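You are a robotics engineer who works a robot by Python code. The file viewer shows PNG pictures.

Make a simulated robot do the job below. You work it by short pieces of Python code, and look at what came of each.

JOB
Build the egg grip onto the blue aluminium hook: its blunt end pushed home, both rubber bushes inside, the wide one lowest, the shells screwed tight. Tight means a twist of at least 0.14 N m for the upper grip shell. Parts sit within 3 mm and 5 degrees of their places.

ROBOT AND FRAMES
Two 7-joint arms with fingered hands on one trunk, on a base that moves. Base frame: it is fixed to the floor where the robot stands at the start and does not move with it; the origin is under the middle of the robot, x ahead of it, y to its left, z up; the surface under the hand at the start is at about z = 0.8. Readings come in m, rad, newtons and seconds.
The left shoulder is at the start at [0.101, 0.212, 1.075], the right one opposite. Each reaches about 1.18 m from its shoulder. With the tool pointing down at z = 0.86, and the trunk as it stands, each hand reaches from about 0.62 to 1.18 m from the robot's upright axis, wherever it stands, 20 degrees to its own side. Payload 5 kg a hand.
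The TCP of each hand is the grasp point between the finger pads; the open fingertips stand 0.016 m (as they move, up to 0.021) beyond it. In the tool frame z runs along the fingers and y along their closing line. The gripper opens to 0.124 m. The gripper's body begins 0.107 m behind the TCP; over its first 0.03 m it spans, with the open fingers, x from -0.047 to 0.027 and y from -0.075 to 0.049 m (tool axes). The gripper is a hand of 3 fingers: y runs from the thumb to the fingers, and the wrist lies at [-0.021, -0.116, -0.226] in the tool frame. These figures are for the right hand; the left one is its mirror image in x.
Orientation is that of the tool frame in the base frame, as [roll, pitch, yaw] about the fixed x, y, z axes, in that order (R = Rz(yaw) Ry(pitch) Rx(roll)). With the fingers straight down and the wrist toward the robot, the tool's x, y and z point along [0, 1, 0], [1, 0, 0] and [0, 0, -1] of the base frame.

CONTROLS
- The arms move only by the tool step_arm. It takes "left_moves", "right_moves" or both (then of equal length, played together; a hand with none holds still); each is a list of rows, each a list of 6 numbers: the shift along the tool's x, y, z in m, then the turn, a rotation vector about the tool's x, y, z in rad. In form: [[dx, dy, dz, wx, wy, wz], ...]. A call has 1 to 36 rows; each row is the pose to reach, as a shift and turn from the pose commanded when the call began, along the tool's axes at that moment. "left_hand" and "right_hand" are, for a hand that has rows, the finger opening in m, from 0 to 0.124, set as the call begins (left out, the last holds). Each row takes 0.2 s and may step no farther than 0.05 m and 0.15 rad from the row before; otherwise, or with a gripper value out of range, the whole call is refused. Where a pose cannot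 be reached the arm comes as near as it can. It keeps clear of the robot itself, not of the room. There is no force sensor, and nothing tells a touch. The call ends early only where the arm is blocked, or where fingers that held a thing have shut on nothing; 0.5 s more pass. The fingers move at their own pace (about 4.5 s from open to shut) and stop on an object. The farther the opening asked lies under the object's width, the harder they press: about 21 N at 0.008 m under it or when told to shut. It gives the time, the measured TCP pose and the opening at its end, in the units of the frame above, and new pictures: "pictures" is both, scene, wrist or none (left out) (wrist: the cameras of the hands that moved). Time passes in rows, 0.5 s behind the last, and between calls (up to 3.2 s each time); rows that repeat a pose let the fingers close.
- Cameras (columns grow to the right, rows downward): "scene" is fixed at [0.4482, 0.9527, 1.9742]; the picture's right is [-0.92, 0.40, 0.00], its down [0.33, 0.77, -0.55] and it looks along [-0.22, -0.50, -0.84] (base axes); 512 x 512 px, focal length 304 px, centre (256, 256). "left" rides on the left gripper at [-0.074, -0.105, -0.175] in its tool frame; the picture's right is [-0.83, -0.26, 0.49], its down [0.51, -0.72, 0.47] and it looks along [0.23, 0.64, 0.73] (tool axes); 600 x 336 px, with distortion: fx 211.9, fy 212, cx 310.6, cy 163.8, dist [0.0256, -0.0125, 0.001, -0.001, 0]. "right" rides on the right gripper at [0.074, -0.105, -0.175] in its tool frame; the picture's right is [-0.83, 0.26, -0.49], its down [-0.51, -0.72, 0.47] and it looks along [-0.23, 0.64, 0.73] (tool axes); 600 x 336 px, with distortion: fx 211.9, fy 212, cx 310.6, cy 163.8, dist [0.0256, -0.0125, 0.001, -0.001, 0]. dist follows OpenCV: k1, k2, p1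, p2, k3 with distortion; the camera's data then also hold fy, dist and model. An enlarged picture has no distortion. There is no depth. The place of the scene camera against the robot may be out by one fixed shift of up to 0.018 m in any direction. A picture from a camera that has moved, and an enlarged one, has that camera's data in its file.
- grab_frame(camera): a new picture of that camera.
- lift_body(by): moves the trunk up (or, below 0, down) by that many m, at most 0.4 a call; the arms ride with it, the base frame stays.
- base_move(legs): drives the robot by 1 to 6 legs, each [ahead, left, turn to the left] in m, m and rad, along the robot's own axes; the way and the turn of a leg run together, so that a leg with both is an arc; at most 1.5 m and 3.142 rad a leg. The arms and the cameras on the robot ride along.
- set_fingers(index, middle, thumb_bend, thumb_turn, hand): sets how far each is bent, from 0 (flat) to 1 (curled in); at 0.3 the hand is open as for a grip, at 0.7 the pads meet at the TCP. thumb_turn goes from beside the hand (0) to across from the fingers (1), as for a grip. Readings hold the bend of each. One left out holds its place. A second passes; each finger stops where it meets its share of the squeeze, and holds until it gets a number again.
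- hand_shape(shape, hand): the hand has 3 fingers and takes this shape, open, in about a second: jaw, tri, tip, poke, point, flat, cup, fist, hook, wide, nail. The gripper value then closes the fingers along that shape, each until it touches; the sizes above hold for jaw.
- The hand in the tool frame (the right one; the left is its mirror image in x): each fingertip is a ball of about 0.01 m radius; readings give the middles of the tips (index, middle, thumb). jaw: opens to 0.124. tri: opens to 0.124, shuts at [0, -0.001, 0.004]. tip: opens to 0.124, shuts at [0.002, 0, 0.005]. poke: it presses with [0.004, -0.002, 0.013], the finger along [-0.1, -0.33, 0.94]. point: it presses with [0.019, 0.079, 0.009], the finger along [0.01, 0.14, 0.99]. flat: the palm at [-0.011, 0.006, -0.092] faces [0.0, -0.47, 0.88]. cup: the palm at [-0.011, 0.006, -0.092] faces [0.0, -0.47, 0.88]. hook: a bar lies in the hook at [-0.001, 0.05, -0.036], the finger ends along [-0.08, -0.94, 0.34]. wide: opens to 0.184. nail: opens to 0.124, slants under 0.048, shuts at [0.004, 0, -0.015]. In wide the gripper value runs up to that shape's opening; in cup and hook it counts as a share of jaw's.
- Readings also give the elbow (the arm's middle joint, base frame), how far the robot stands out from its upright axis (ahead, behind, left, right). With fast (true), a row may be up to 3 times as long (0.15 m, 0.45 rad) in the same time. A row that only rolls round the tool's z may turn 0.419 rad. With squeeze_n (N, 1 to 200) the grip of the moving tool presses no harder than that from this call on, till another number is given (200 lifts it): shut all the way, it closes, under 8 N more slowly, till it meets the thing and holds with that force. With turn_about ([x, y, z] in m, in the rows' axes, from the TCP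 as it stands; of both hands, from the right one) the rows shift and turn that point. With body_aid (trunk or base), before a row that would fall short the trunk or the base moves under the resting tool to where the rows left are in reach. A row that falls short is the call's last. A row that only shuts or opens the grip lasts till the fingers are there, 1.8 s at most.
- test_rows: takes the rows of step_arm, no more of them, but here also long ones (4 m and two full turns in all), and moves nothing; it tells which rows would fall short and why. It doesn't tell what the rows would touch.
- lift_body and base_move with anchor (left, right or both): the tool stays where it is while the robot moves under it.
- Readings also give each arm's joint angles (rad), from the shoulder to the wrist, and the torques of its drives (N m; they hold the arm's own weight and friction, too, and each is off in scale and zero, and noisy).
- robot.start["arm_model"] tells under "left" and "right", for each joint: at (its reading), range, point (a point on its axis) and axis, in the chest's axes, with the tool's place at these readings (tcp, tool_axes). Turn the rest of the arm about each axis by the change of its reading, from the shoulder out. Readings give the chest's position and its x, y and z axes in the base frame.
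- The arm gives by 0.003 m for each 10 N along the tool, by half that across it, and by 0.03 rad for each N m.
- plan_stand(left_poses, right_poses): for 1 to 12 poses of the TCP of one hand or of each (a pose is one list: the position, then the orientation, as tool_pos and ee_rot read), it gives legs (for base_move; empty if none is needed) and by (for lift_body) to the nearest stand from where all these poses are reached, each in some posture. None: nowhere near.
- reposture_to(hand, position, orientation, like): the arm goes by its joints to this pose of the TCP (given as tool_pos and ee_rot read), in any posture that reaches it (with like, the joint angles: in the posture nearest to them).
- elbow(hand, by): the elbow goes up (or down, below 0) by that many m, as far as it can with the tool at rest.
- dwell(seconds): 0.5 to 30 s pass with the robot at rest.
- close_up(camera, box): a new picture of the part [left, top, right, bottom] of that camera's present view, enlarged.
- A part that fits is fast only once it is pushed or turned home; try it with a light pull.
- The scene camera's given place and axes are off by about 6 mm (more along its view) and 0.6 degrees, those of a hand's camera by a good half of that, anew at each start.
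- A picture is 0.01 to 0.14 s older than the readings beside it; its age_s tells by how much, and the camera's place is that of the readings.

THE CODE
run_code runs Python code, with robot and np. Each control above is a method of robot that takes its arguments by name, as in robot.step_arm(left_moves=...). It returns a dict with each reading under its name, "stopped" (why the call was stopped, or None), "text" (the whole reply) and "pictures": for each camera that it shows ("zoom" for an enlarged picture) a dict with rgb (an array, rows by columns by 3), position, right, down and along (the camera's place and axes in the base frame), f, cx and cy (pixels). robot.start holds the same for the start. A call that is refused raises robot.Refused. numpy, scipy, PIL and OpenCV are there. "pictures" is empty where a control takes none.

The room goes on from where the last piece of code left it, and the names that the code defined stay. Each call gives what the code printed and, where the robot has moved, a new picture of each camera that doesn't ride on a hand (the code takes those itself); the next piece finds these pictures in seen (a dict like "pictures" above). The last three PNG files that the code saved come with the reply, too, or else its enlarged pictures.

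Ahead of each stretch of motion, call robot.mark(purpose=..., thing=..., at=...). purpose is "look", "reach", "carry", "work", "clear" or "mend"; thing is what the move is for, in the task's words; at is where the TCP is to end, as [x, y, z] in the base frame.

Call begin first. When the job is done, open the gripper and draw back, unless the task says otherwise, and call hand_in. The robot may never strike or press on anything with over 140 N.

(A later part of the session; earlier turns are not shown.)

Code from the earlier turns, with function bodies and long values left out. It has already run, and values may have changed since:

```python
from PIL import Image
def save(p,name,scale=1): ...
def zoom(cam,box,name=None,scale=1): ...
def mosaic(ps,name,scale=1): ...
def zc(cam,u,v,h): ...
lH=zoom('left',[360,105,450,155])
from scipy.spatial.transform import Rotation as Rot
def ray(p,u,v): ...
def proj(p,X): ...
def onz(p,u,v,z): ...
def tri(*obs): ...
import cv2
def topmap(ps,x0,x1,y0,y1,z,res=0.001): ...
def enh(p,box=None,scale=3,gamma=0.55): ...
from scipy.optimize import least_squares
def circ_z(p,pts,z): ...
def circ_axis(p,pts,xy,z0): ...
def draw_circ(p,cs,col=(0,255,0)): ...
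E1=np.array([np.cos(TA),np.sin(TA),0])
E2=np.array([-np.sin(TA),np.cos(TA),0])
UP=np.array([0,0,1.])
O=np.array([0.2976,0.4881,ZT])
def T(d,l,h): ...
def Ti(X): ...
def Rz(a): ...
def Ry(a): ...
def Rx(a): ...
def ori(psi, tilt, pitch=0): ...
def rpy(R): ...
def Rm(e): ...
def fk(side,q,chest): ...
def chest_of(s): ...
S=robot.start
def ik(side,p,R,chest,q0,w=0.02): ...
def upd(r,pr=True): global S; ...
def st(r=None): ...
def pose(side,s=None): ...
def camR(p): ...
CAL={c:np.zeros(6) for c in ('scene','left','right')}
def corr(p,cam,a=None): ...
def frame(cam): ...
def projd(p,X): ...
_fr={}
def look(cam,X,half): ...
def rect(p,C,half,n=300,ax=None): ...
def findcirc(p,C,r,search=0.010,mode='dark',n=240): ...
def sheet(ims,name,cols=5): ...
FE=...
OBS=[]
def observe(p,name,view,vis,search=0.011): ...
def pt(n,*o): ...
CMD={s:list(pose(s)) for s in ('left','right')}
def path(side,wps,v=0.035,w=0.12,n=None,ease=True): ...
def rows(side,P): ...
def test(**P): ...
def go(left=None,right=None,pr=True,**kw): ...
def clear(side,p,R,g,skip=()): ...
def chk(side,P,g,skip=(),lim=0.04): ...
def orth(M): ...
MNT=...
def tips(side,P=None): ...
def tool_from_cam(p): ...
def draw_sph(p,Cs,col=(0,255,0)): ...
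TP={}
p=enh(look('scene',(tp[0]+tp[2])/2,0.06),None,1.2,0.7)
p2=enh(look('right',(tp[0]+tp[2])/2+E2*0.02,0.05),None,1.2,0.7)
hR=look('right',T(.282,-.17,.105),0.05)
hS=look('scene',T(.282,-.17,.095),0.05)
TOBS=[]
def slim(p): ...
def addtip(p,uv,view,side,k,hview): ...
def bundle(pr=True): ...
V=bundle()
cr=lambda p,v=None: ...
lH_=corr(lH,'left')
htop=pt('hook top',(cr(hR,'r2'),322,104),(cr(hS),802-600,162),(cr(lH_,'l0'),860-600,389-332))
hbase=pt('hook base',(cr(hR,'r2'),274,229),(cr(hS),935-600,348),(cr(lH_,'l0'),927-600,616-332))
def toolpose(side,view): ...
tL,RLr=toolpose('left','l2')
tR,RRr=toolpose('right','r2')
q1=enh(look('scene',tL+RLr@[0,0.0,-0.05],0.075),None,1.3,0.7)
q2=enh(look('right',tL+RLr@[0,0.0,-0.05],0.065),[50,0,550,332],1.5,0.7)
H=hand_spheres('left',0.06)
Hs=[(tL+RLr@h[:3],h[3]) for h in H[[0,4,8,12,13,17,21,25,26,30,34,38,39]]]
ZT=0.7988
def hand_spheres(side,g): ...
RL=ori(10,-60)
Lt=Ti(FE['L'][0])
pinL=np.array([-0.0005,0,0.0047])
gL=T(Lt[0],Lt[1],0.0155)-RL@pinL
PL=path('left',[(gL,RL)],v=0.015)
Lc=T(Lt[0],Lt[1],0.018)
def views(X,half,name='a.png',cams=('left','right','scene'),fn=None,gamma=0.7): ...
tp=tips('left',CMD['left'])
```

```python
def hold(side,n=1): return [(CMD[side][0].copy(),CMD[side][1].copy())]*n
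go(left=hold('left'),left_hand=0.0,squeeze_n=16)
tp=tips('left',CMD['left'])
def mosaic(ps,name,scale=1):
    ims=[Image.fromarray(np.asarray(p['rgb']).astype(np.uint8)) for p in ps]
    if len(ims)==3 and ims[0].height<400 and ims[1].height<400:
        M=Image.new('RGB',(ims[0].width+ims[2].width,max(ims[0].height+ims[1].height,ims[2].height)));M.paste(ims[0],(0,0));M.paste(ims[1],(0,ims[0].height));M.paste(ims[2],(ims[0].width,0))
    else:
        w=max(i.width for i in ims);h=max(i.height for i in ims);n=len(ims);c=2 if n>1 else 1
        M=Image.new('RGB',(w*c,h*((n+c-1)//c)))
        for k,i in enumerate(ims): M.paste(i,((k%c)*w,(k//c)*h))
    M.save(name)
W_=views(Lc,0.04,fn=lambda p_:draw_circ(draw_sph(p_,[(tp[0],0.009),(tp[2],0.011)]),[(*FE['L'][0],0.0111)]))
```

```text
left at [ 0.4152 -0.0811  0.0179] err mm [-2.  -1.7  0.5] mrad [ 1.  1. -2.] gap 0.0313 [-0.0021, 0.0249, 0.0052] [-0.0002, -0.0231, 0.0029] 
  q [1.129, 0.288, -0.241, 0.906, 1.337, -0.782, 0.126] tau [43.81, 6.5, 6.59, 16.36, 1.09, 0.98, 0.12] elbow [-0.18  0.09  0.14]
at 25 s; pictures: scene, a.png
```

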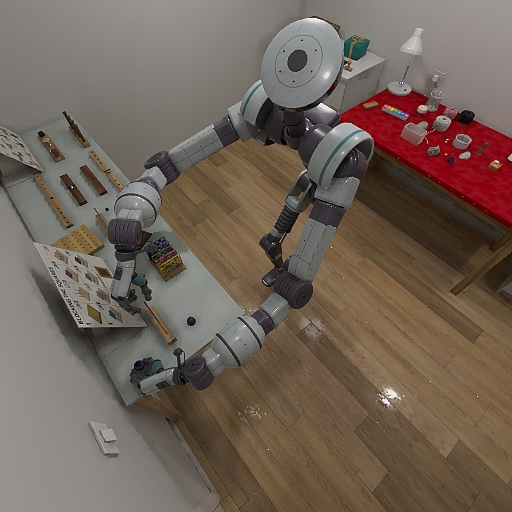

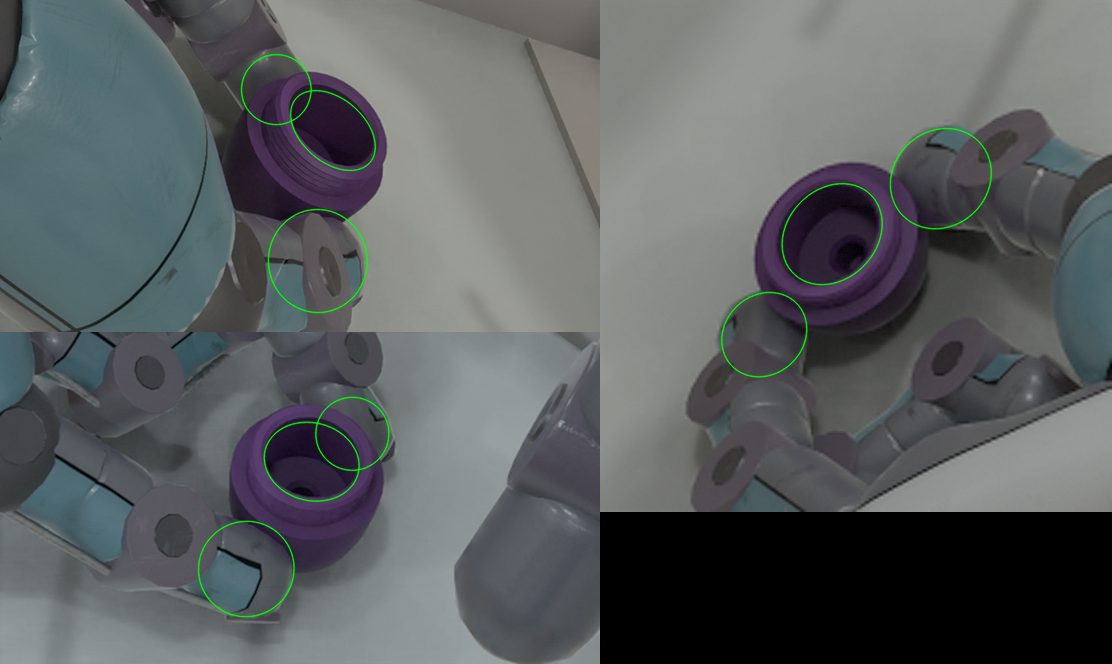

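```python
Pd,Pl=0.075,-0.068
RLP=ori(0,-60);gP=T(Pd,Pl,0.0155)-RLP@pinL
PL=path('left',[(gL+UP*0.03+E2*0.005,RL),(T(0.29,-0.045,0.075),ori(7,-60)),(gP+UP*0.04+E1*0.02,RLP),(gP+UP*0.004,RLP)],v=0.025)
pinR=np.array([0.0018,0,0.0048]);RH=ori(20,18)
hx=hbase+(htop-hbase)*0.63;gH=hx-RH@pinR;print(Ti(hx))
PR=path('right',[(gH+UP*0.06,RH),(gH,RH)],n=len(PL))
chk('left',PL,0.032);chk('right',PR,0.03);print(len(PL))
robot.mark(purpose='carry',thing='lower grip shell',at=[float(x) for x in gP])
go(left=PL,right=PR,right_hand=0.024)
tp=tips('right',CMD['right'])
W_=views(hx,0.035,'a.png',fn=lambda p_:draw_sph(p_,[(tp[0],0.009),(tp[2],0.011),(hx,0.003)]))
tp=tips('left',CMD['left'])
W2=views(T(Pd,Pl,0.02),0.04,'b.png',fn=lambda p_:draw_circ(draw_sph(p_,[(tp[0],0.009),(tp[2],0.011)]),[(*T(Pd+0.001,Pl,0.038),0.0111)]))
```

```text
[ 0.2794 -0.1686  0.1095]
clearance {'hrack': (35, 6), 'U': (34, 13), 'table': (8, 18)}
clearance {'gold': (33, 10), 'red': (8, 18), 'blue': (9, 16)}
19
left at [ 0.073  -0.0647  0.0203] err mm [-1.6 -1.5 -1.1] mrad [1. 1. 1.] gap 0.0314 [-0.0019, 0.0259, 0.0051] [0.0001, -0.0244, 0.0028] 
  q [0.4, 0.602, -0.099, 1.861, 1.407, -0.827, 0.351] tau [17.82, 17.34, 10.51, 13.92, 0.95, 1.28, 0.0] elbow [-0.47  0.22  0.07]
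right at [ 0.2785 -0.1731  0.1146] err mm [-1.5 -2.1  1.1] mrad [-1. -2. -5.] gap 0.0257 [0.0025, 0.0216, 0.005] [-0.0002, -0.0233, 0.0036] 
  q [1.461, 0.394, -1.066, 1.461, 0.922, -1.066, 0.675] tau [46.56, 2.09, 19.53, 13.23, -0.28, 1.21, 0.86] elbow [-0.1  -0.62  0.26]
at 29 s; pictures: scene, a.png, b.png
```

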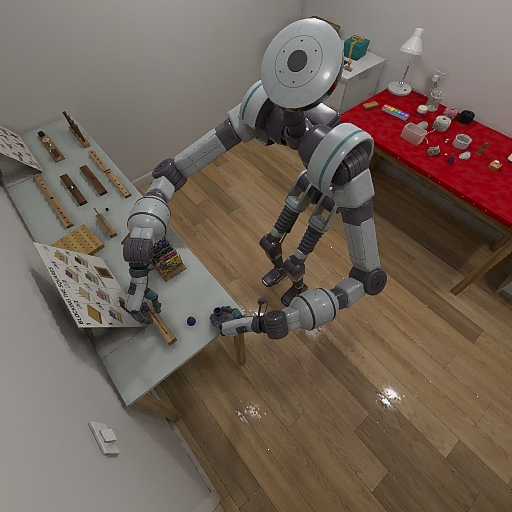

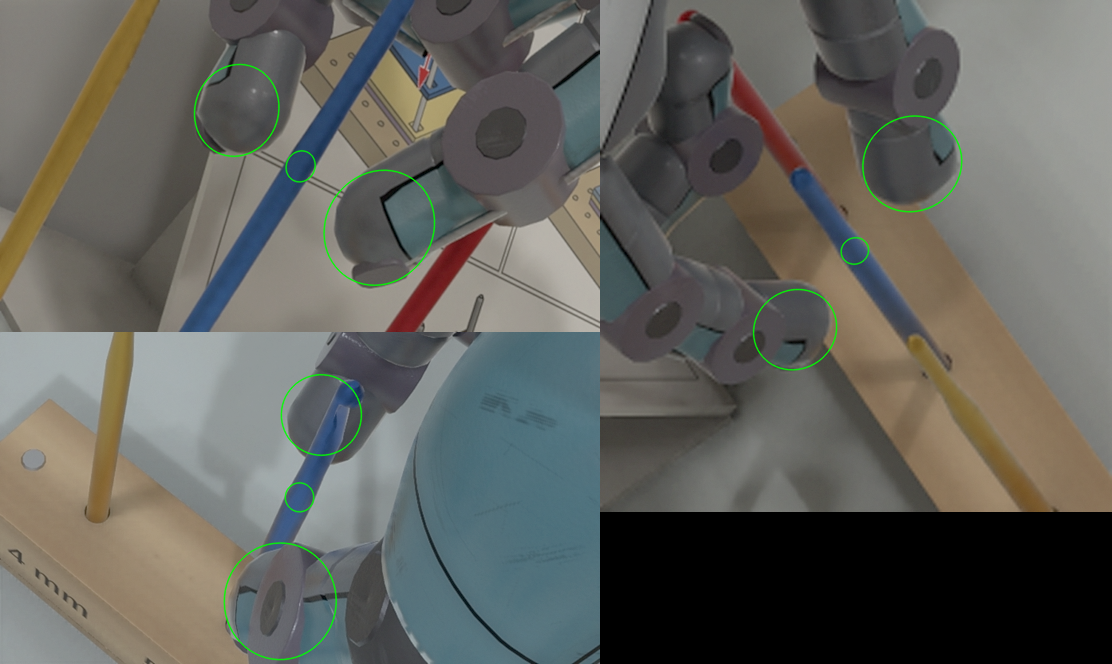

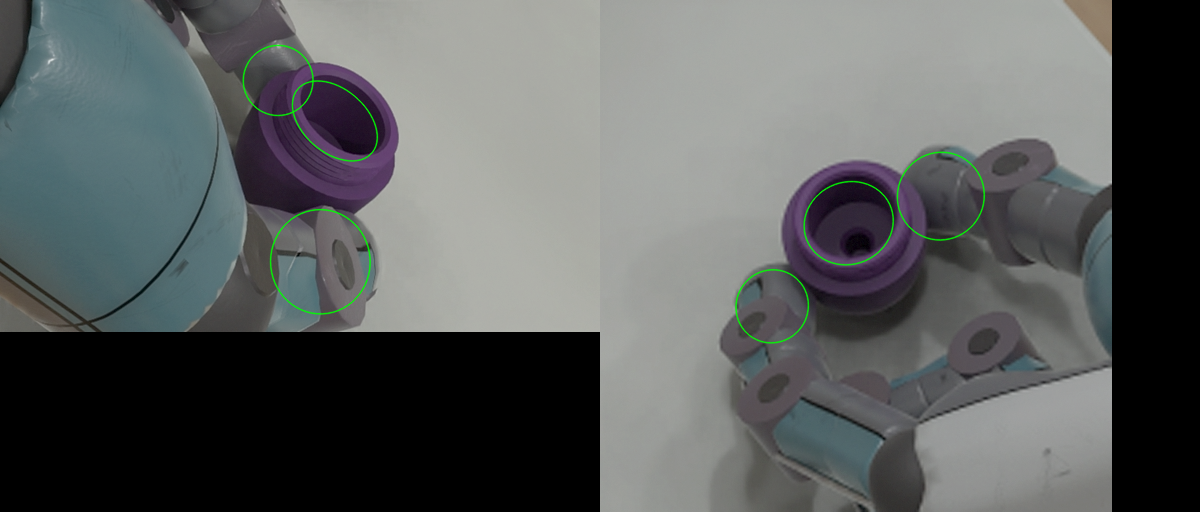

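```python
CMD['right'][0]+=np.array([-0.0007,-0.0014,0.0003]);CMD['left'][0]+=np.array([-0.001,-0.001,0])
pinR=np.array([0.0014,0,0.0044]);gH=hx-RH@pinR
gP=CMD['left'][0]-UP*0.0045
robot.mark(purpose='reach',thing='blue aluminium hook',at=[float(x) for x in gH])
go(left=path('left',[(gP,None)],n=2),right=path('right',[(gH,None)],n=2),right_hand=0.014)
go(right=hold('right'),right_hand=0.0,squeeze_n=20)
tp=tips('right',CMD['right'])
W_=views(hx,0.035,'a.png',fn=lambda p_:draw_sph(p_,[(tp[0],0.009),(tp[2],0.011),(hx,0.003)]))
W2=views(T(Pd,Pl,0.02),0.03,'b.png',cams=('left','scene'))
```

```text
left at [ 0.0724 -0.0657  0.0177] err mm [-0.9 -1.6  0.8] mrad [-1. -1. -1.] gap 0.0314 [-0.0019, 0.0259, 0.0051] [0.0001, -0.0244, 0.0028] 
  q [0.4, 0.6, -0.101, 1.854, 1.41, -0.827, 0.34] tau [17.85, 18.18, 11.29, 15.43, 0.84, 1.34, 0.26] elbow [-0.48  0.23  0.07]
right at [ 0.2801 -0.171   0.1134] err mm [-0.3  0.   0.2] mrad [-3. -0. -5.] gap 0.0166 [0.0019, 0.0174, 0.0054] [0.0006, -0.0178, 0.0032] 
  q [1.463, 0.389, -1.066, 1.457, 0.92, -1.066, 0.675] tau [46.44, 2.98, 19.65, 13.45, -0.17, 1.28, 0.87] elbow [-0.1  -0.61  0.26]
right at [ 0.2777 -0.1717  0.1133] err mm [-2.4 -1.4  0.1] mrad [-5. -0. -4.] gap 0.001 [0.0095, 0.001, 0.0022] [-0.0053, -0.0059, 0.0011] 
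  q [1.461, 0.389, -1.068, 1.459, 0.92, -1.07, 0.677] tau [50.95, 3.74, 20.87, 11.53, -0.85, 1.85, 0.88] elbow [-0.1  -0.62  0.26]
at 31 s; pictures: scene, a.png, b.png
```

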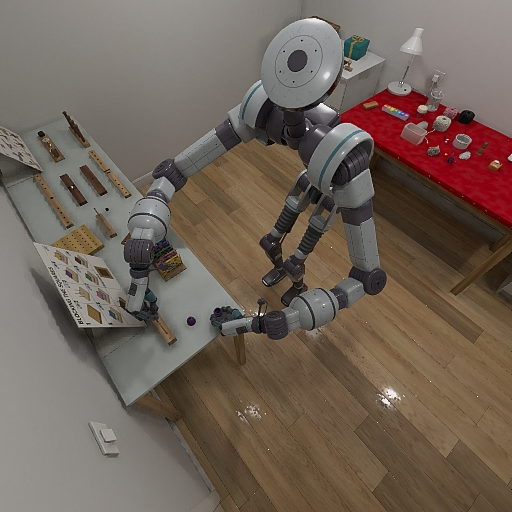

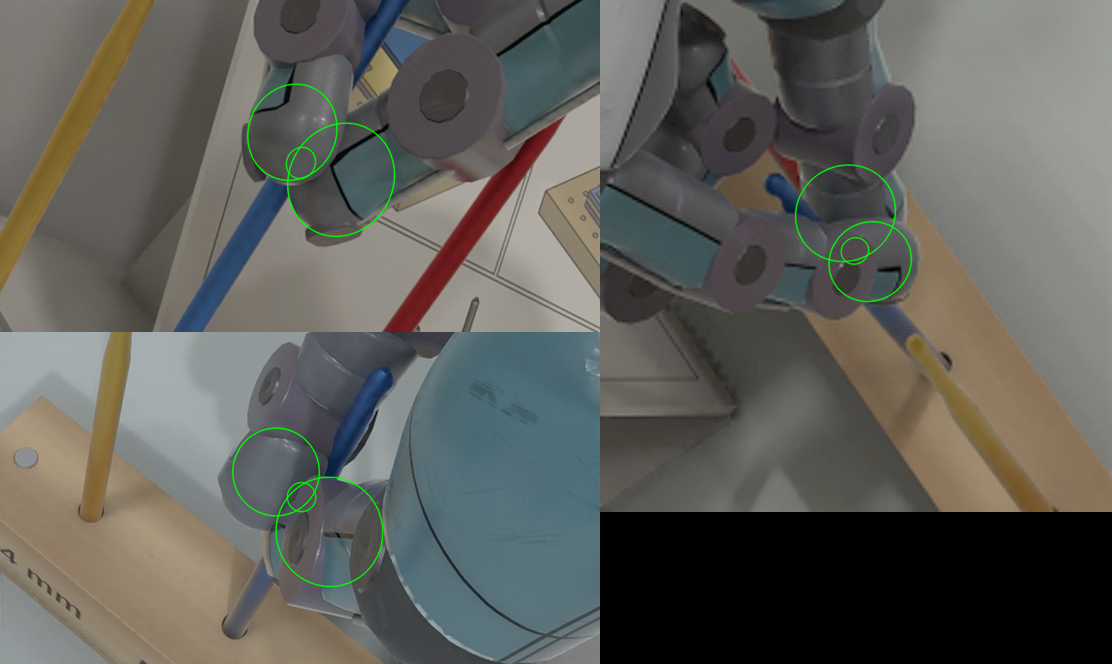

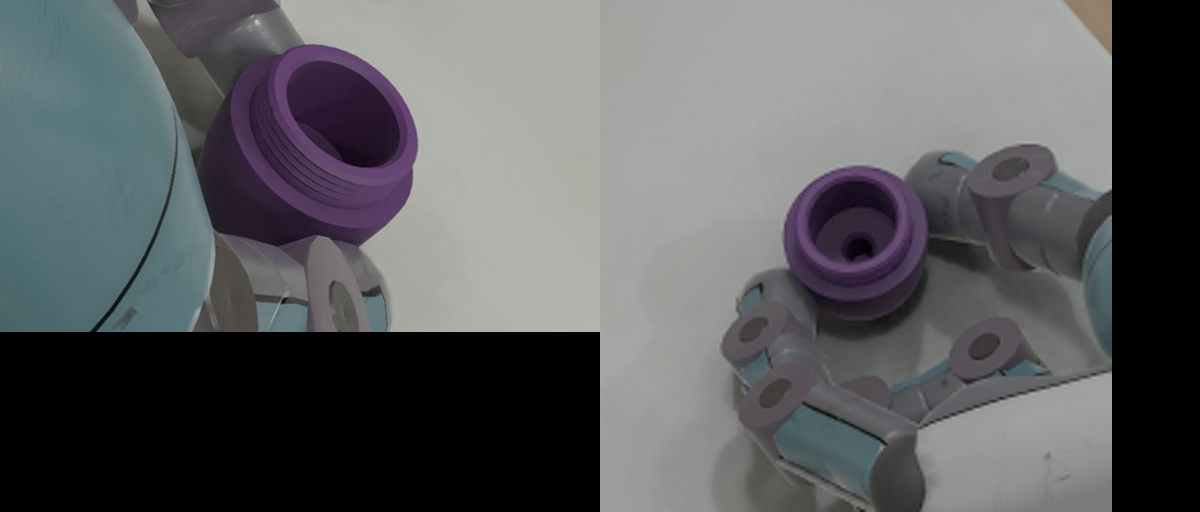

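```python
robot.mark(purpose='mend',thing='blue aluminium hook',at=[float(x) for x in gH])
go(right=hold('right'),right_hand=0.022)
tp=tips('right',CMD['right'])
W_=views(hx+UP*0.0,0.085,'a.png',fn=lambda p_:draw_sph(p_,[(tp[0],0.009),(tp[2],0.011),(hx,0.003),(htop,0.003),(hbase,0.003)]))
for th_,h_,ps_ in ((25,.12,20),(30,.122,20),(30,.122,10),(30,.122,30),(35,.125,20)):
    R_=ori(ps_,th_);print(th_,h_,ps_);chk('right',[(T(.2794,-.1686,h_)-R_@pinR,R_)],0.02)
```

```text
right at [ 0.2796 -0.1709  0.114 ] err mm [-0.8 -0.1  0.8] mrad [-3. -0. -5.] gap 0.0225 [0.0016, 0.0211, 0.0049] [-0.0003, -0.0221, 0.0026] 
  q [1.463, 0.389, -1.066, 1.457, 0.92, -1.066, 0.675] tau [47.91, 5.14, 19.54, 12.74, -0.13, 1.18, 0.91] elbow [-0.1  -0.62  0.25]
25 0.12 20
clearance {'gold': (32, 0), 'red': (5, 0), 'blue': (5, 0)}
30 0.122 20
clearance {'gold': (32, 0), 'red': (2, 0), 'blue': (5, 0)}
30 0.122 10
clearance {'gold': (35, 0), 'red': (0, 0), 'blue': (5, 0)}
30 0.122 30
clearance {'gold': (29, 0), 'red': (7, 0), 'blue': (5, 0)}
35 0.125 20
clearance {'gold': (32, 0), 'red': (0, 0), 'blue': (5, 0)}
at 33 s; pictures: scene, a.png
```

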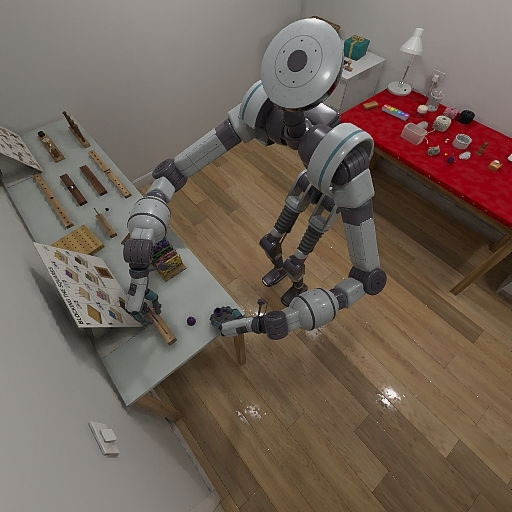

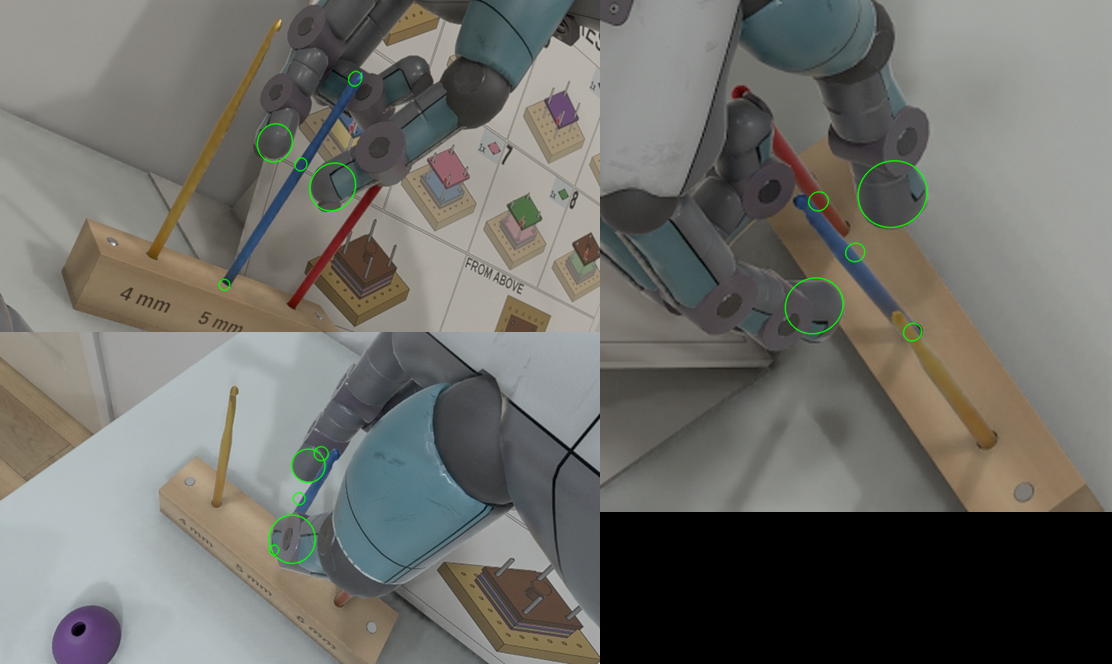

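```python
VOFF={}
def key_of(p): return (p['cam'],tuple(np.round(p['raw'][0],4)))
_corr0=corr
def cfix(p,cam):
    q=_corr0(p,cam);v=VOFF.get(key_of(q))
    return q if v is None else _corr0(q,cam,CAL[cam]+v)
def frame(cam): return cfix(robot.grab_frame(camera=cam)['pictures'][cam],cam)
def look(cam,X,half):
    key=(cam,S['clock'])
    if key not in _fr: _fr[key]=frame(cam)
    p=_fr[key];u,v,z=projd(p,X);H,W=p['rgb'].shape[:2]
    if z<=0 or not(0<u<W and 0<v<H): return None
    h=max(half*p['f']/z,10 if cam!='scene' else 16);w=h*W/H
    box=[max(0,u-w),max(0,v-h),min(W,u+w),min(H,v+h)]
    return cfix(zoom(cam,np.round(box)),cam)
def register(cam,names=('U','s1','s2'),thr=0.45):
    ob=[]
    for n in names:
        p=look(cam,FE[n][0],0.018)
        if p is None: continue
        X,rr,sc,v=findcirc(p,FE[n][0],FE[n][1],0.006,FE[n][2])
        if sc>thr: ob.append((p,proj(p,X),FE[n][0],n))
    if not ob: print(cam,'no marks');return
    def f(v):
        res=[]
        for p,uv,X,n in ob:
            o,d=ray(_corr0(p,cam,CAL[cam]+v),*uv);res+=list(np.cross(X-o,d)/0.0002)
        return np.r_[res,v/[.0012,.0012,.0012,.001,.001,.001]]
    s=least_squares(f,np.zeros(6),x_scale=0.001);VOFF[key_of(ob[0][0])]=s.x;_fr.clear()
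    print(cam,'reg',[o[3] for o in ob],s.x,round(s.cost,1));return s.x
def truetool(side):
    f_=frame(side);v=VOFF.get(key_of(f_),np.zeros(6));R=orth(f_['raw'][1]);c=f_['raw'][0]+R@v[:3];R=R@Rot.from_rotvec(v[3:]).as_matrix()@MNT[side][1].T
    return c-R@MNT[side][0],R
def bluemask(p):
    f=cv2.GaussianBlur(np.asarray(p['rgb']).astype(np.float32),(0,0),1.0)
    return (f[...,2]-f[...,1])/(f[...,2]+8)
def hookline(p,A,B,r=0.003,srch=0.008,thr=0.17,n=40):
    m=bluemask(p);out=[]
    a,b=proj(p,A),proj(p,B);t=(b-a)/np.linalg.norm(b-a);nn=np.array([-t[1],t[0]])
    for k in np.linspace(0,1,n):
        X=A+(B-A)*k;c=proj(p,X);side=np.cross(X-p['position'],B-A);side/=np.linalg.norm(side)
        sc=abs((proj(p,X+side*0.001)-c)@nn)*1000
        s=np.arange(-srch*sc,srch*sc,0.25);uv=(c+s[:,None]*nn-0.5).astype(np.float32)
        pr=cv2.remap(m,uv[None,:,0],uv[None,:,1],cv2.INTER_LINEAR)[0]>thr
        d=np.diff(np.r_[0,pr.astype(int),0]);st_,en=np.where(d==1)[0],np.where(d==-1)[0]
        for i,j in zip(st_,en):
            w=(j-i)*0.25/sc
            if abs(w-2*r)<0.0009: out.append((c+nn*(s[i]+s[j-1])/2,w))
    return out
def hookaxis(ps,A,B,name=None,**kw):
    obs=[];ims=[]
    for p in ps:
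        L_=hookline(p,A,B,**kw);obs+=[ray(p,*uv) for uv,w in L_];print(p['cam'],len(L_),np.round(np.median([w for _,w in L_]),4) if L_ else None,end='; ')
        q=enh(p,None,1,0.7)
        for uv,w in L_: cv2.circle(q['rgb'],(int(uv[0]),int(uv[1])),1,(255,255,0),-1)
        ims.append(q)
    o=np.array([x[0] for x in obs]);d=np.array([x[1] for x in obs])
    def f(x):
        a=A+[x[0],x[1],0];b=B+[x[2],x[3],0];n_=np.cross(d,b-a);n_/=np.linalg.norm(n_,axis=1)[:,None]
        return np.r_[((a-o)*n_).sum(1)/0.0002,x/0.02]
    s=least_squares(f,np.zeros(4),x_scale=0.001,loss='soft_l1');x=s.x;a=A+[x[0],x[1],0];b=B+[x[2],x[3],0]
    u=(b-a)/np.linalg.norm(b-a);print('axis',Ti(a),Ti(b),'lean deg d,l',np.degrees([u@E1,u@E2]).round(2),'rms mm',round(np.sqrt(np.mean(s.fun**2))*0.2,2))
    if name: mosaic([draw_sph(q,[(a,0.003),(b,0.003)]) for q in ims],name)
    return a,b
register('left');register('right')
for s_ in ('left','right'): print(s_,truetool(s_)[0]-CMD[s_][0])
A_,B_=T(.2796,-.1688,0.04),T(.284,-.171,0.128)
ha,hb=hookaxis([look(c_,(A_+B_)/2,0.05) for c_ in ('left','right','scene')],A_,B_,'a.png')
```

```text
left reg ['U', 's1'] [-0.001   0.001  -0.0002 -0.0001 -0.0003 -0.0001] 0.8
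right reg ['U', 's1', 's2'] [-0.0008 -0.0004  0.0001 -0.      0.      0.0005] 0.6
left [-0.0003 -0.0011  0.0004]
right [-0.0005  0.      0.0009]
left 32 0.0055; right 9 0.0053; scene 10 0.0052; axis [ 0.2803 -0.1693  0.04  ] [ 0.2829 -0.1716  0.128 ] lean deg d,l [ 1.7 -1.5] rms mm 0.03
at 33 s; pictures: a.png
```

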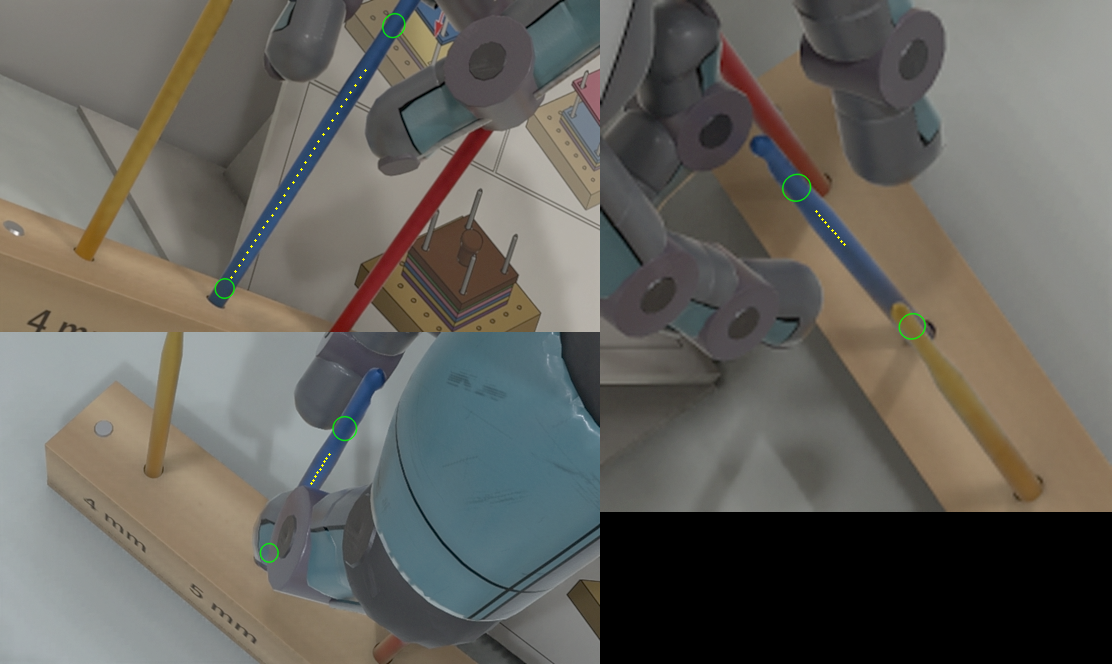

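```python
CMD['right'][0]+=np.array([-0.0005,0,0.0006]);CMD['left'][0]+=np.array([-0.0004,-0.001,0.0003])
pinR=np.array([0.001,-0.0005,0.0042]);RH=ori(27,25)
hx=ha+(hb-ha)*(0.114-0.04)/0.088;gH=hx-RH@pinR
PR=path('right',[(gH,RH)],n=2);chk('right',PR,0.02)
robot.mark(purpose='mend',thing='blue aluminium hook',at=[float(x) for x in gH])
go(right=PR,right_hand=0.013,squeeze_n=5)
go(right=hold('right'),right_hand=0.0,squeeze_n=5)
tp=tips('right',CMD['right'])
W_=views(hx,0.035,'a.png',fn=lambda p_:draw_sph(p_,[(tp[0],0.009),(tp[2],0.011),(hx,0.003)]))
```

```text
clearance {'gold': (32, 0), 'red': (5, 1), 'blue': (6, 1)}
right at [ 0.2849 -0.1742  0.1184] err mm [ 0.9 -0.5  1. ] mrad [-1.  5. -0.] gap 0.0113 [0.0022, 0.0164, 0.0055] [0.0002, -0.0168, 0.0034] 
  q [1.45, 0.384, -1.011, 1.356, 1.166, -1.011, 0.424] tau [48.4, 3.59, 19.03, 12.72, 0.2, 1.28, 0.9] elbow [-0.1  -0.61  0.25]
right at [ 0.2848 -0.1746  0.1182] err mm [ 1.  -0.9  0.8] mrad [-1.  5. -0.] gap 0.0001 [0.0034, 0.0103, 0.0048] [0.0, -0.0081, 0.0028] 
  q [1.45, 0.384, -1.011, 1.358, 1.166, -1.011, 0.426] tau [48.96, 2.69, 19.83, 13.02, 0.33, 1.3, 0.75] elbow [-0.1  -0.61  0.25]
at 35 s; pictures: scene, a.png
```

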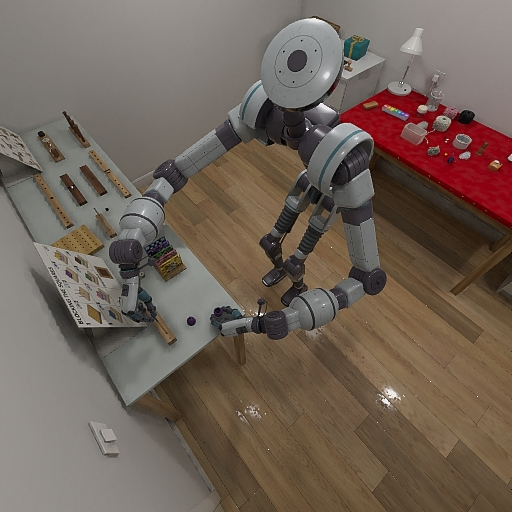

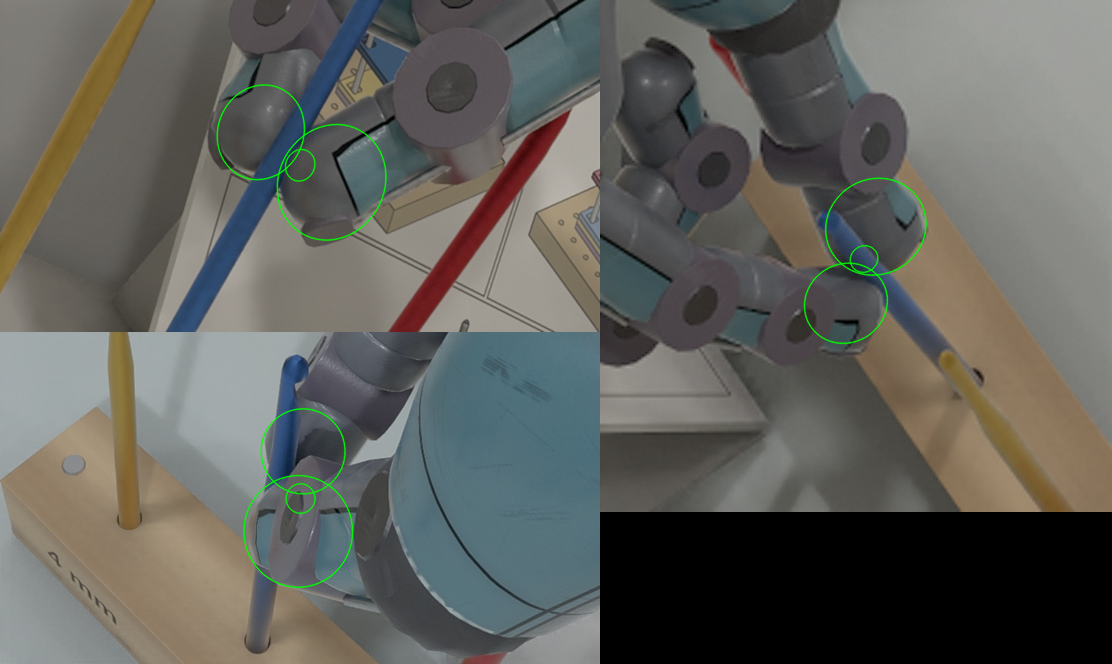

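```python
register('left');register('right')
tR,RRr=truetool('right');print(tR-CMD['right'][0])
A_,B_=T(.2796,-.1688,0.04),T(.282,-.167,0.12)
ha,hb=hookaxis([look(c_,(A_+B_)/2,0.05) for c_ in ('left','right','scene')],A_,B_,None,r=0.0027)
hx2=ha+(hb-ha)*(0.114-0.04)/0.08;print('hook in tool',RRr.T@(hx2-tR))
W_=views(hx2,0.016,'a.png')
```

```text
left reg ['U', 's1'] [-0.0011  0.001  -0.0002 -0.0002 -0.0003 -0.0001] 0.9
right reg ['U', 's1', 's2'] [-0.0003 -0.0001  0.0004 -0.      0.0003  0.0006] 0.8
[0.0012 0.0002 0.0005]
left 39 0.0054; right 0 None; scene 17 0.005; axis [ 0.2803 -0.168   0.04  ] [ 0.2826 -0.1649  0.12  ] lean deg d,l [1.65 2.21] rms mm 0.1
hook in tool [0.0063 0.0012 0.0073]
at 35 s; pictures: a.png
```

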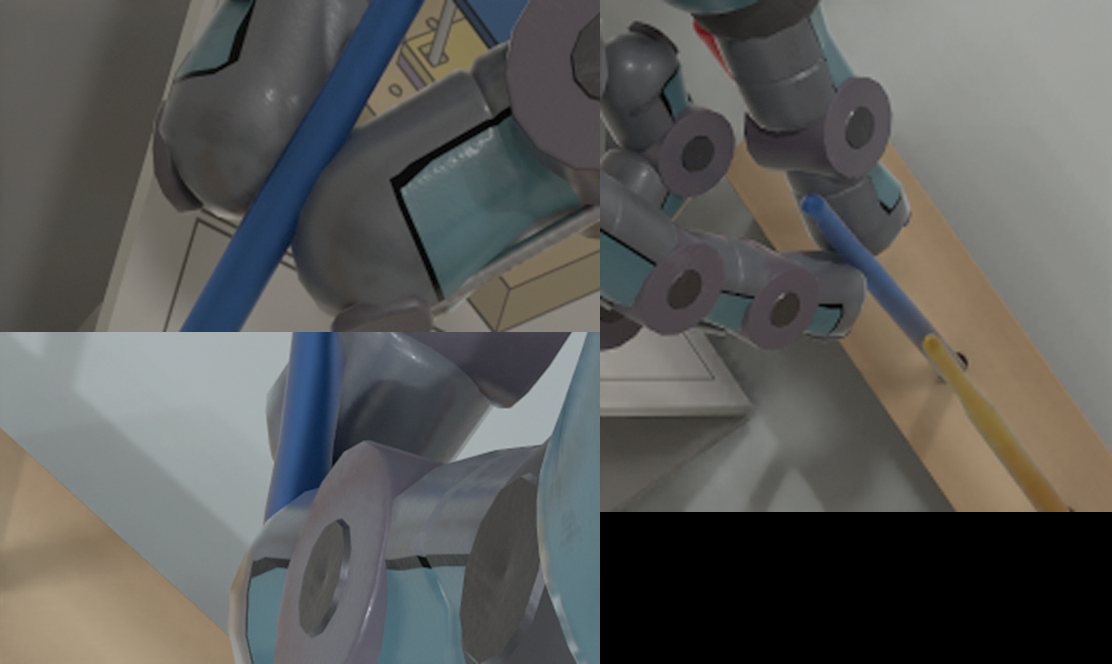

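```python
CMD['right'][0]+=np.array([0.0008,0,0.0004])
pinR=np.array([0.0012,0.0003,0.004]);RH=ori(40,25)
gH=hx2-RH@pinR
PR=hold('right',2)+path('right',[(gH,RH)],n=3);chk('right',PR,0.014)
robot.mark(purpose='mend',thing='blue aluminium hook',at=[float(x) for x in gH])
go(right=PR,right_hand=0.014,squeeze_n=5)
register('left');register('right')
tR,RRr=truetool('right');print(tR-CMD['right'][0])
ha,hb=hookaxis([look(c_,(A_+B_)/2,0.05) for c_ in ('left','right','scene')],A_,B_,None,r=0.0027)
hx3=ha+(hb-ha)*(0.114-0.04)/0.08;print('hook in tool',RRr.T@(hx3-tR))
tp=tips('right',(tR,RRr))
W_=views(hx3,0.025,'a.png',fn=lambda p_:draw_sph(p_,[(tp[0],0.0088),(tp[2],0.0108),(hx3,0.0026)]))
```

```text
clearance {'gold': (23, 4), 'red': (-1, 4), 'blue': (0, 4)}
right at [ 0.2823 -0.1667  0.1156] err mm [-1.8  0.2 -1.5] mrad [-0.  1.  1.] gap 0.0121 [0.0031, 0.0173, 0.0059] [0.0006, -0.0181, 0.0038] 
  q [1.482, 0.333, -1.002, 1.223, 1.372, -1.066, 0.082] tau [49.29, 2.96, 18.29, 14.33, 0.59, 0.94, 1.03] elbow [-0.09 -0.59  0.26]
left reg ['U'] [-0.001   0.001   0.0002 -0.0002 -0.0002 -0.    ] 0.8
right reg ['U', 's1', 's2'] [ 0.0008 -0.0003  0.0008  0.0001  0.0003  0.    ] 0.7
[-0.0004  0.0007 -0.0005]
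left 38 0.0054; right 5 0.0049; scene 21 0.005; axis [ 0.2794 -0.1682  0.04  ] [ 0.2778 -0.1657  0.12  ] lean deg d,l [-1.14  1.79] rms mm 0.09
hook in tool [ 0.0029 -0.0039  0.0043]
at 37 s; pictures: scene, a.png
```

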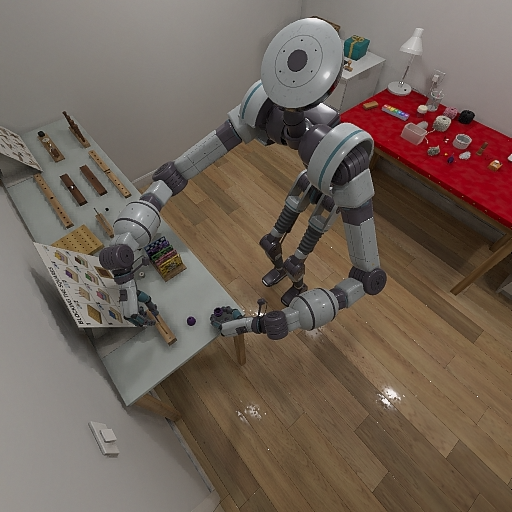

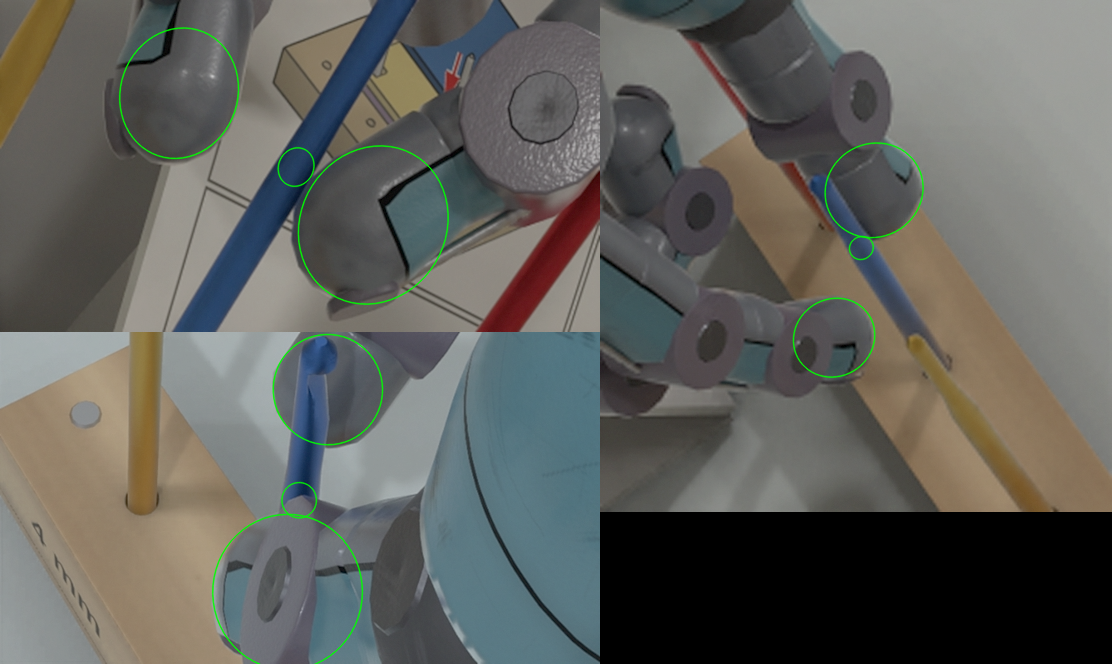

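```python
lat=RH@np.array([np.cos(np.radians(25)),0,np.sin(np.radians(25))])
go(right=path('right',[(gH+lat*0.0002-RH[:,1]*0.0012,RH)],n=1),right_hand=0.0,squeeze_n=5)
def hookcheck(A,B,h,name='a.png',half=0.025,reg=True):
    global tR,RRr,ha,hb
    if reg: register('left');register('right')
    tR,RRr=truetool('right');print('true-cmd',tR-CMD['right'][0])
    ha,hb=hookaxis([look(c_,(A+B)/2,np.linalg.norm(B-A)*0.6) for c_ in ('left','right','scene')],A,B,None,r=0.0027)
    x=ha+(hb-ha)*(h+ZT-ha[2])/(hb[2]-ha[2]);print('hook in tool',RRr.T@(x-tR))
    tp=tips('right',(tR,RRr))
    return views(x,half,name,fn=lambda p_:draw_sph(p_,[(tp[0],0.0088),(tp[2],0.0108),(x,0.0026)]))
W_=hookcheck(A_,B_,0.114)
```

```text
right at [ 0.282  -0.1682  0.1163] err mm [-0.8 -0.4 -0.8] mrad [ 1.  0. -1.] gap 0.0002 [0.0029, 0.0103, 0.0064] [0.0003, -0.0128, 0.0037] 
  q [1.48, 0.337, -1.002, 1.227, 1.37, -1.065, 0.086] tau [49.57, 2.78, 18.04, 13.28, 0.53, 0.83, 0.86] elbow [-0.09 -0.59  0.26]
left reg ['U', 's1'] [-0.001   0.001  -0.0001 -0.0002 -0.0003 -0.0001] 0.8
right reg ['U', 's1', 's2'] [ 0.0009 -0.0001  0.0007  0.0001  0.0006  0.0006] 1.7
true-cmd [ 0.0001  0.0002 -0.0004]
left 39 0.0054; right 0 None; scene 6 0.0059; axis [ 0.2741 -0.1639  0.04  ] [ 0.2817 -0.1649  0.12  ] lean deg d,l [ 5.4  -0.71] rms mm 0.06
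hook in tool [0.0021 0.0005 0.004 ]
at 38 s; pictures: scene, a.png
```

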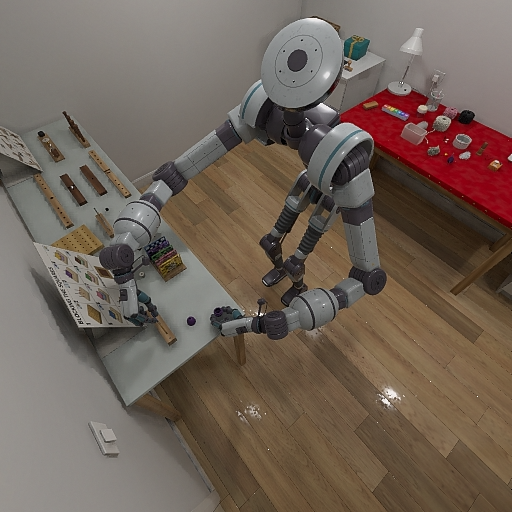

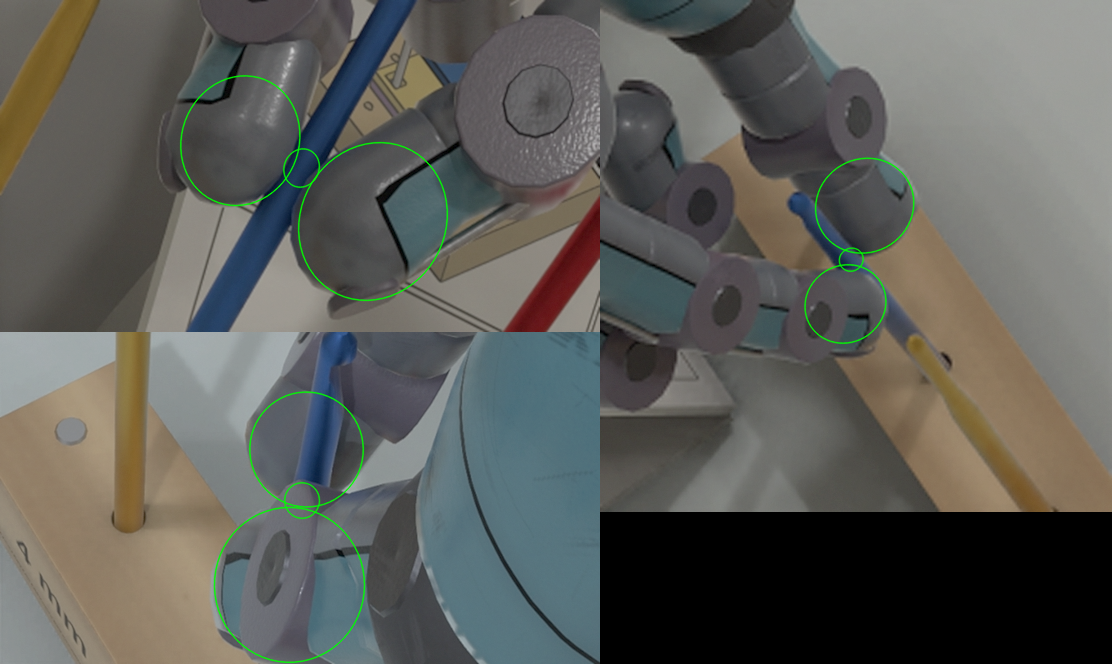

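```python
p0=CMD['right'][0].copy()
robot.mark(purpose='carry',thing='blue aluminium hook',at=[float(x) for x in T(Pd,Pl,0.118)])
go(right=path('right',[(p0+UP*0.058,None)],v=0.011))
A_,B_=T(.28,-.167,0.068),T(.281,-.166,0.175)
W_=hookcheck(A_,B_,0.172)
W2=views(T(.28,-.167,0.11),0.08,'b.png')
```

```text
right at [ 0.2822 -0.1683  0.1732] err mm [-0.6 -0.4 -1.9] mrad [ 1.  0. -1.] gap 0.0002 [0.0037, 0.0054, 0.0052] [-0.001, -0.0102, 0.0039] 
  q [1.532, 0.344, -0.977, 1.267, 1.374, -1.129, 0.141] tau [50.71, 2.92, 18.58, 13.27, 0.71, 0.96, 0.76] elbow [-0.08 -0.59  0.28]
left reg ['U'] [-0.0009  0.001   0.0002 -0.0002 -0.0002 -0.    ] 0.7
right reg ['U', 's1', 's2'] [-0.0002 -0.0003  0.0006  0.0001  0.0002  0.0004] 0.5
true-cmd [ 0.      0.0002 -0.001 ]
left 26 0.0052; right 11 0.0048; scene 18 0.005; axis [ 0.2792 -0.1705  0.068 ] [ 0.2777 -0.1717  0.175 ] lean deg d,l [-0.8  -0.62] rms mm 0.19
hook in tool [-0.0004 -0.0064  0.0022]
at 41 s; pictures: scene, a.png, b.png
```

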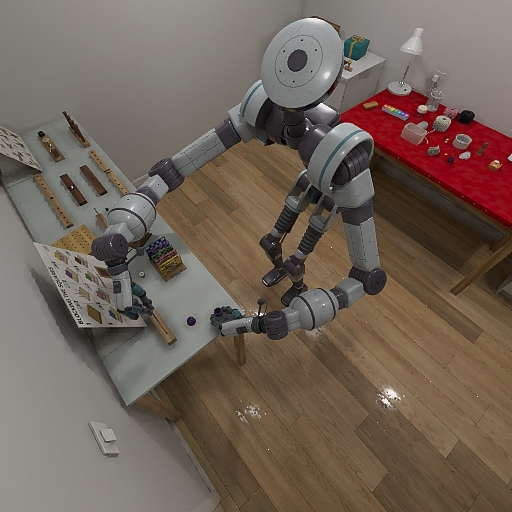

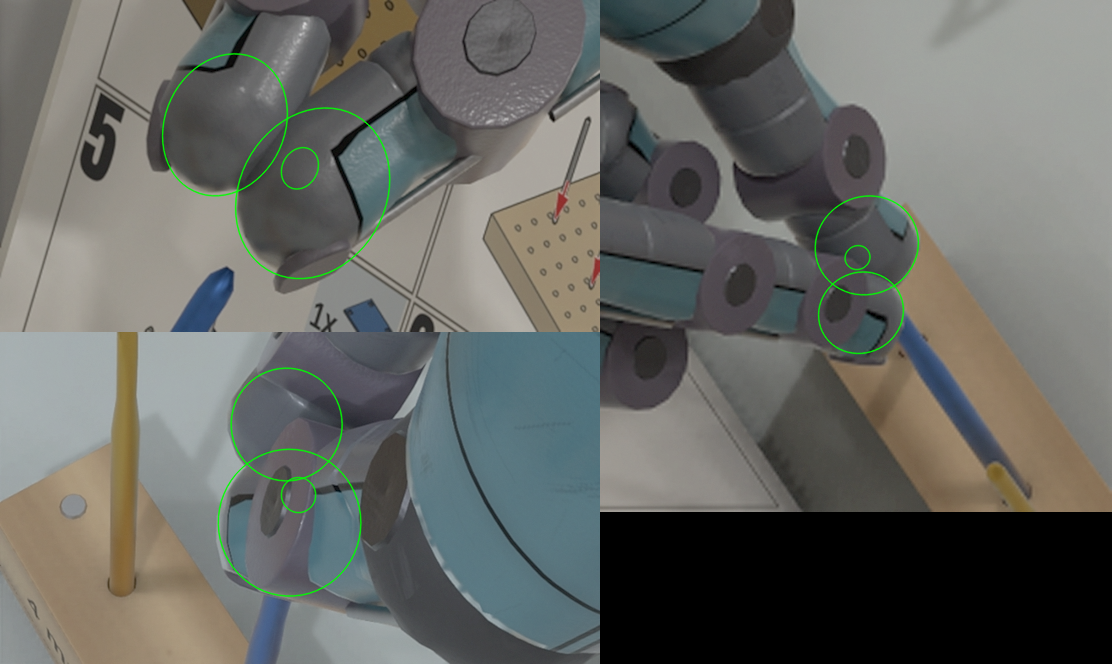

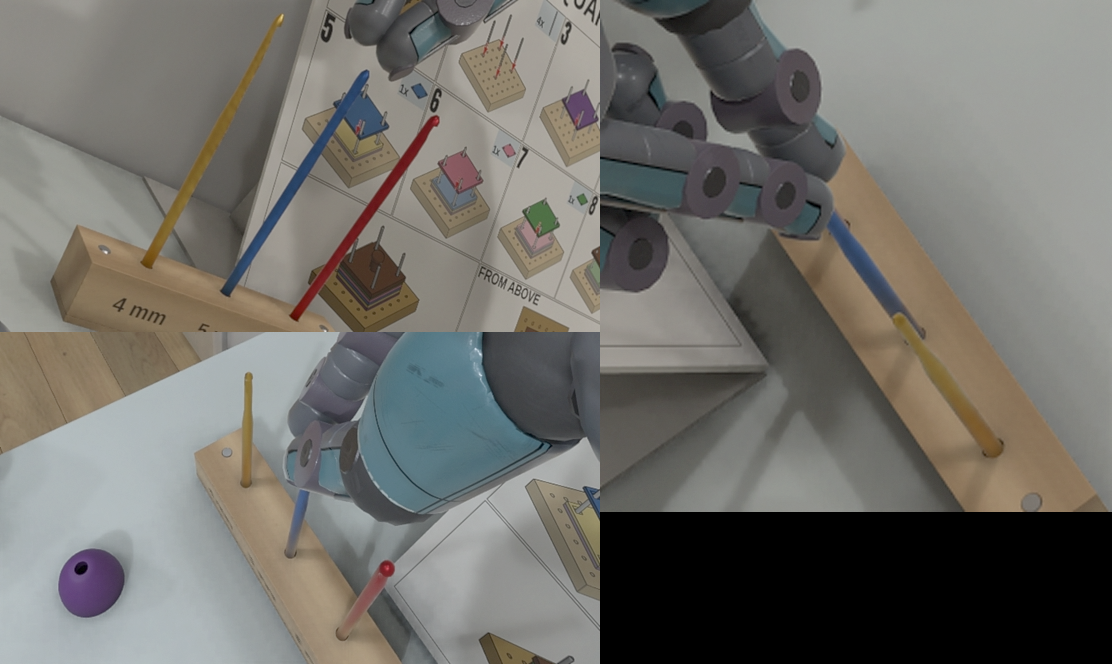

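```python
A_,B_=T(.2796,-.1688,0.04),T(.279,-.17,0.12)
register('left');register('right')
ha,hb=hookaxis([look(c_,(A_+B_)/2,0.05) for c_ in ('left','right','scene')],A_,B_,'a.png',r=0.0026)
W2=views(T(Pd,Pl,0.02),0.03,'b.png',cams=('left','scene'))
st()
```

```text
left reg ['U'] [-0.0009  0.001   0.0002 -0.0002 -0.0002 -0.    ] 0.7
right reg ['U', 's1', 's2'] [-0.0003 -0.0002  0.0006  0.0001  0.0002  0.0003] 0.5
left 39 0.0054; right 13 0.0049; scene 24 0.0049; axis [ 0.2796 -0.1686  0.04  ] [ 0.2795 -0.1684  0.12  ] lean deg d,l [-0.05  0.08] rms mm 0.07
t 40.0 stopped None
left [0.3857, 0.4457, 0.8165] [3.141, 1.048, 1.857] gap 0.0317 tip [0.6, 1.0, 0.61, 1.0] [[-0.0017, 0.0249, 0.0041], [0.0128, -0.0024, -0.0714], [0.0001, -0.0245, 0.0041]] 
   q [0.398, 0.599, -0.101, 1.852, 1.41, -0.826, 0.34] tau [18.15, 16.89, 10.03, 15.67, 0.91, 1.45, 0.12]
right [0.616, 0.4069, 0.972] [3.141, -0.437, 2.556] gap 0.0002 tip [0.68, 0.99, 0.7, 1.0] [[0.0037, 0.0054, 0.0052], [-0.0128, -0.0043, -0.0681], [-0.001, -0.0102, 0.0039]] 
   q [1.532, 0.344, -0.977, 1.267, 1.374, -1.129, 0.141] tau [50.71, 2.92, 18.58, 13.27, 0.71, 0.96, 0.76]
at 42 s; pictures: a.png, b.png
```

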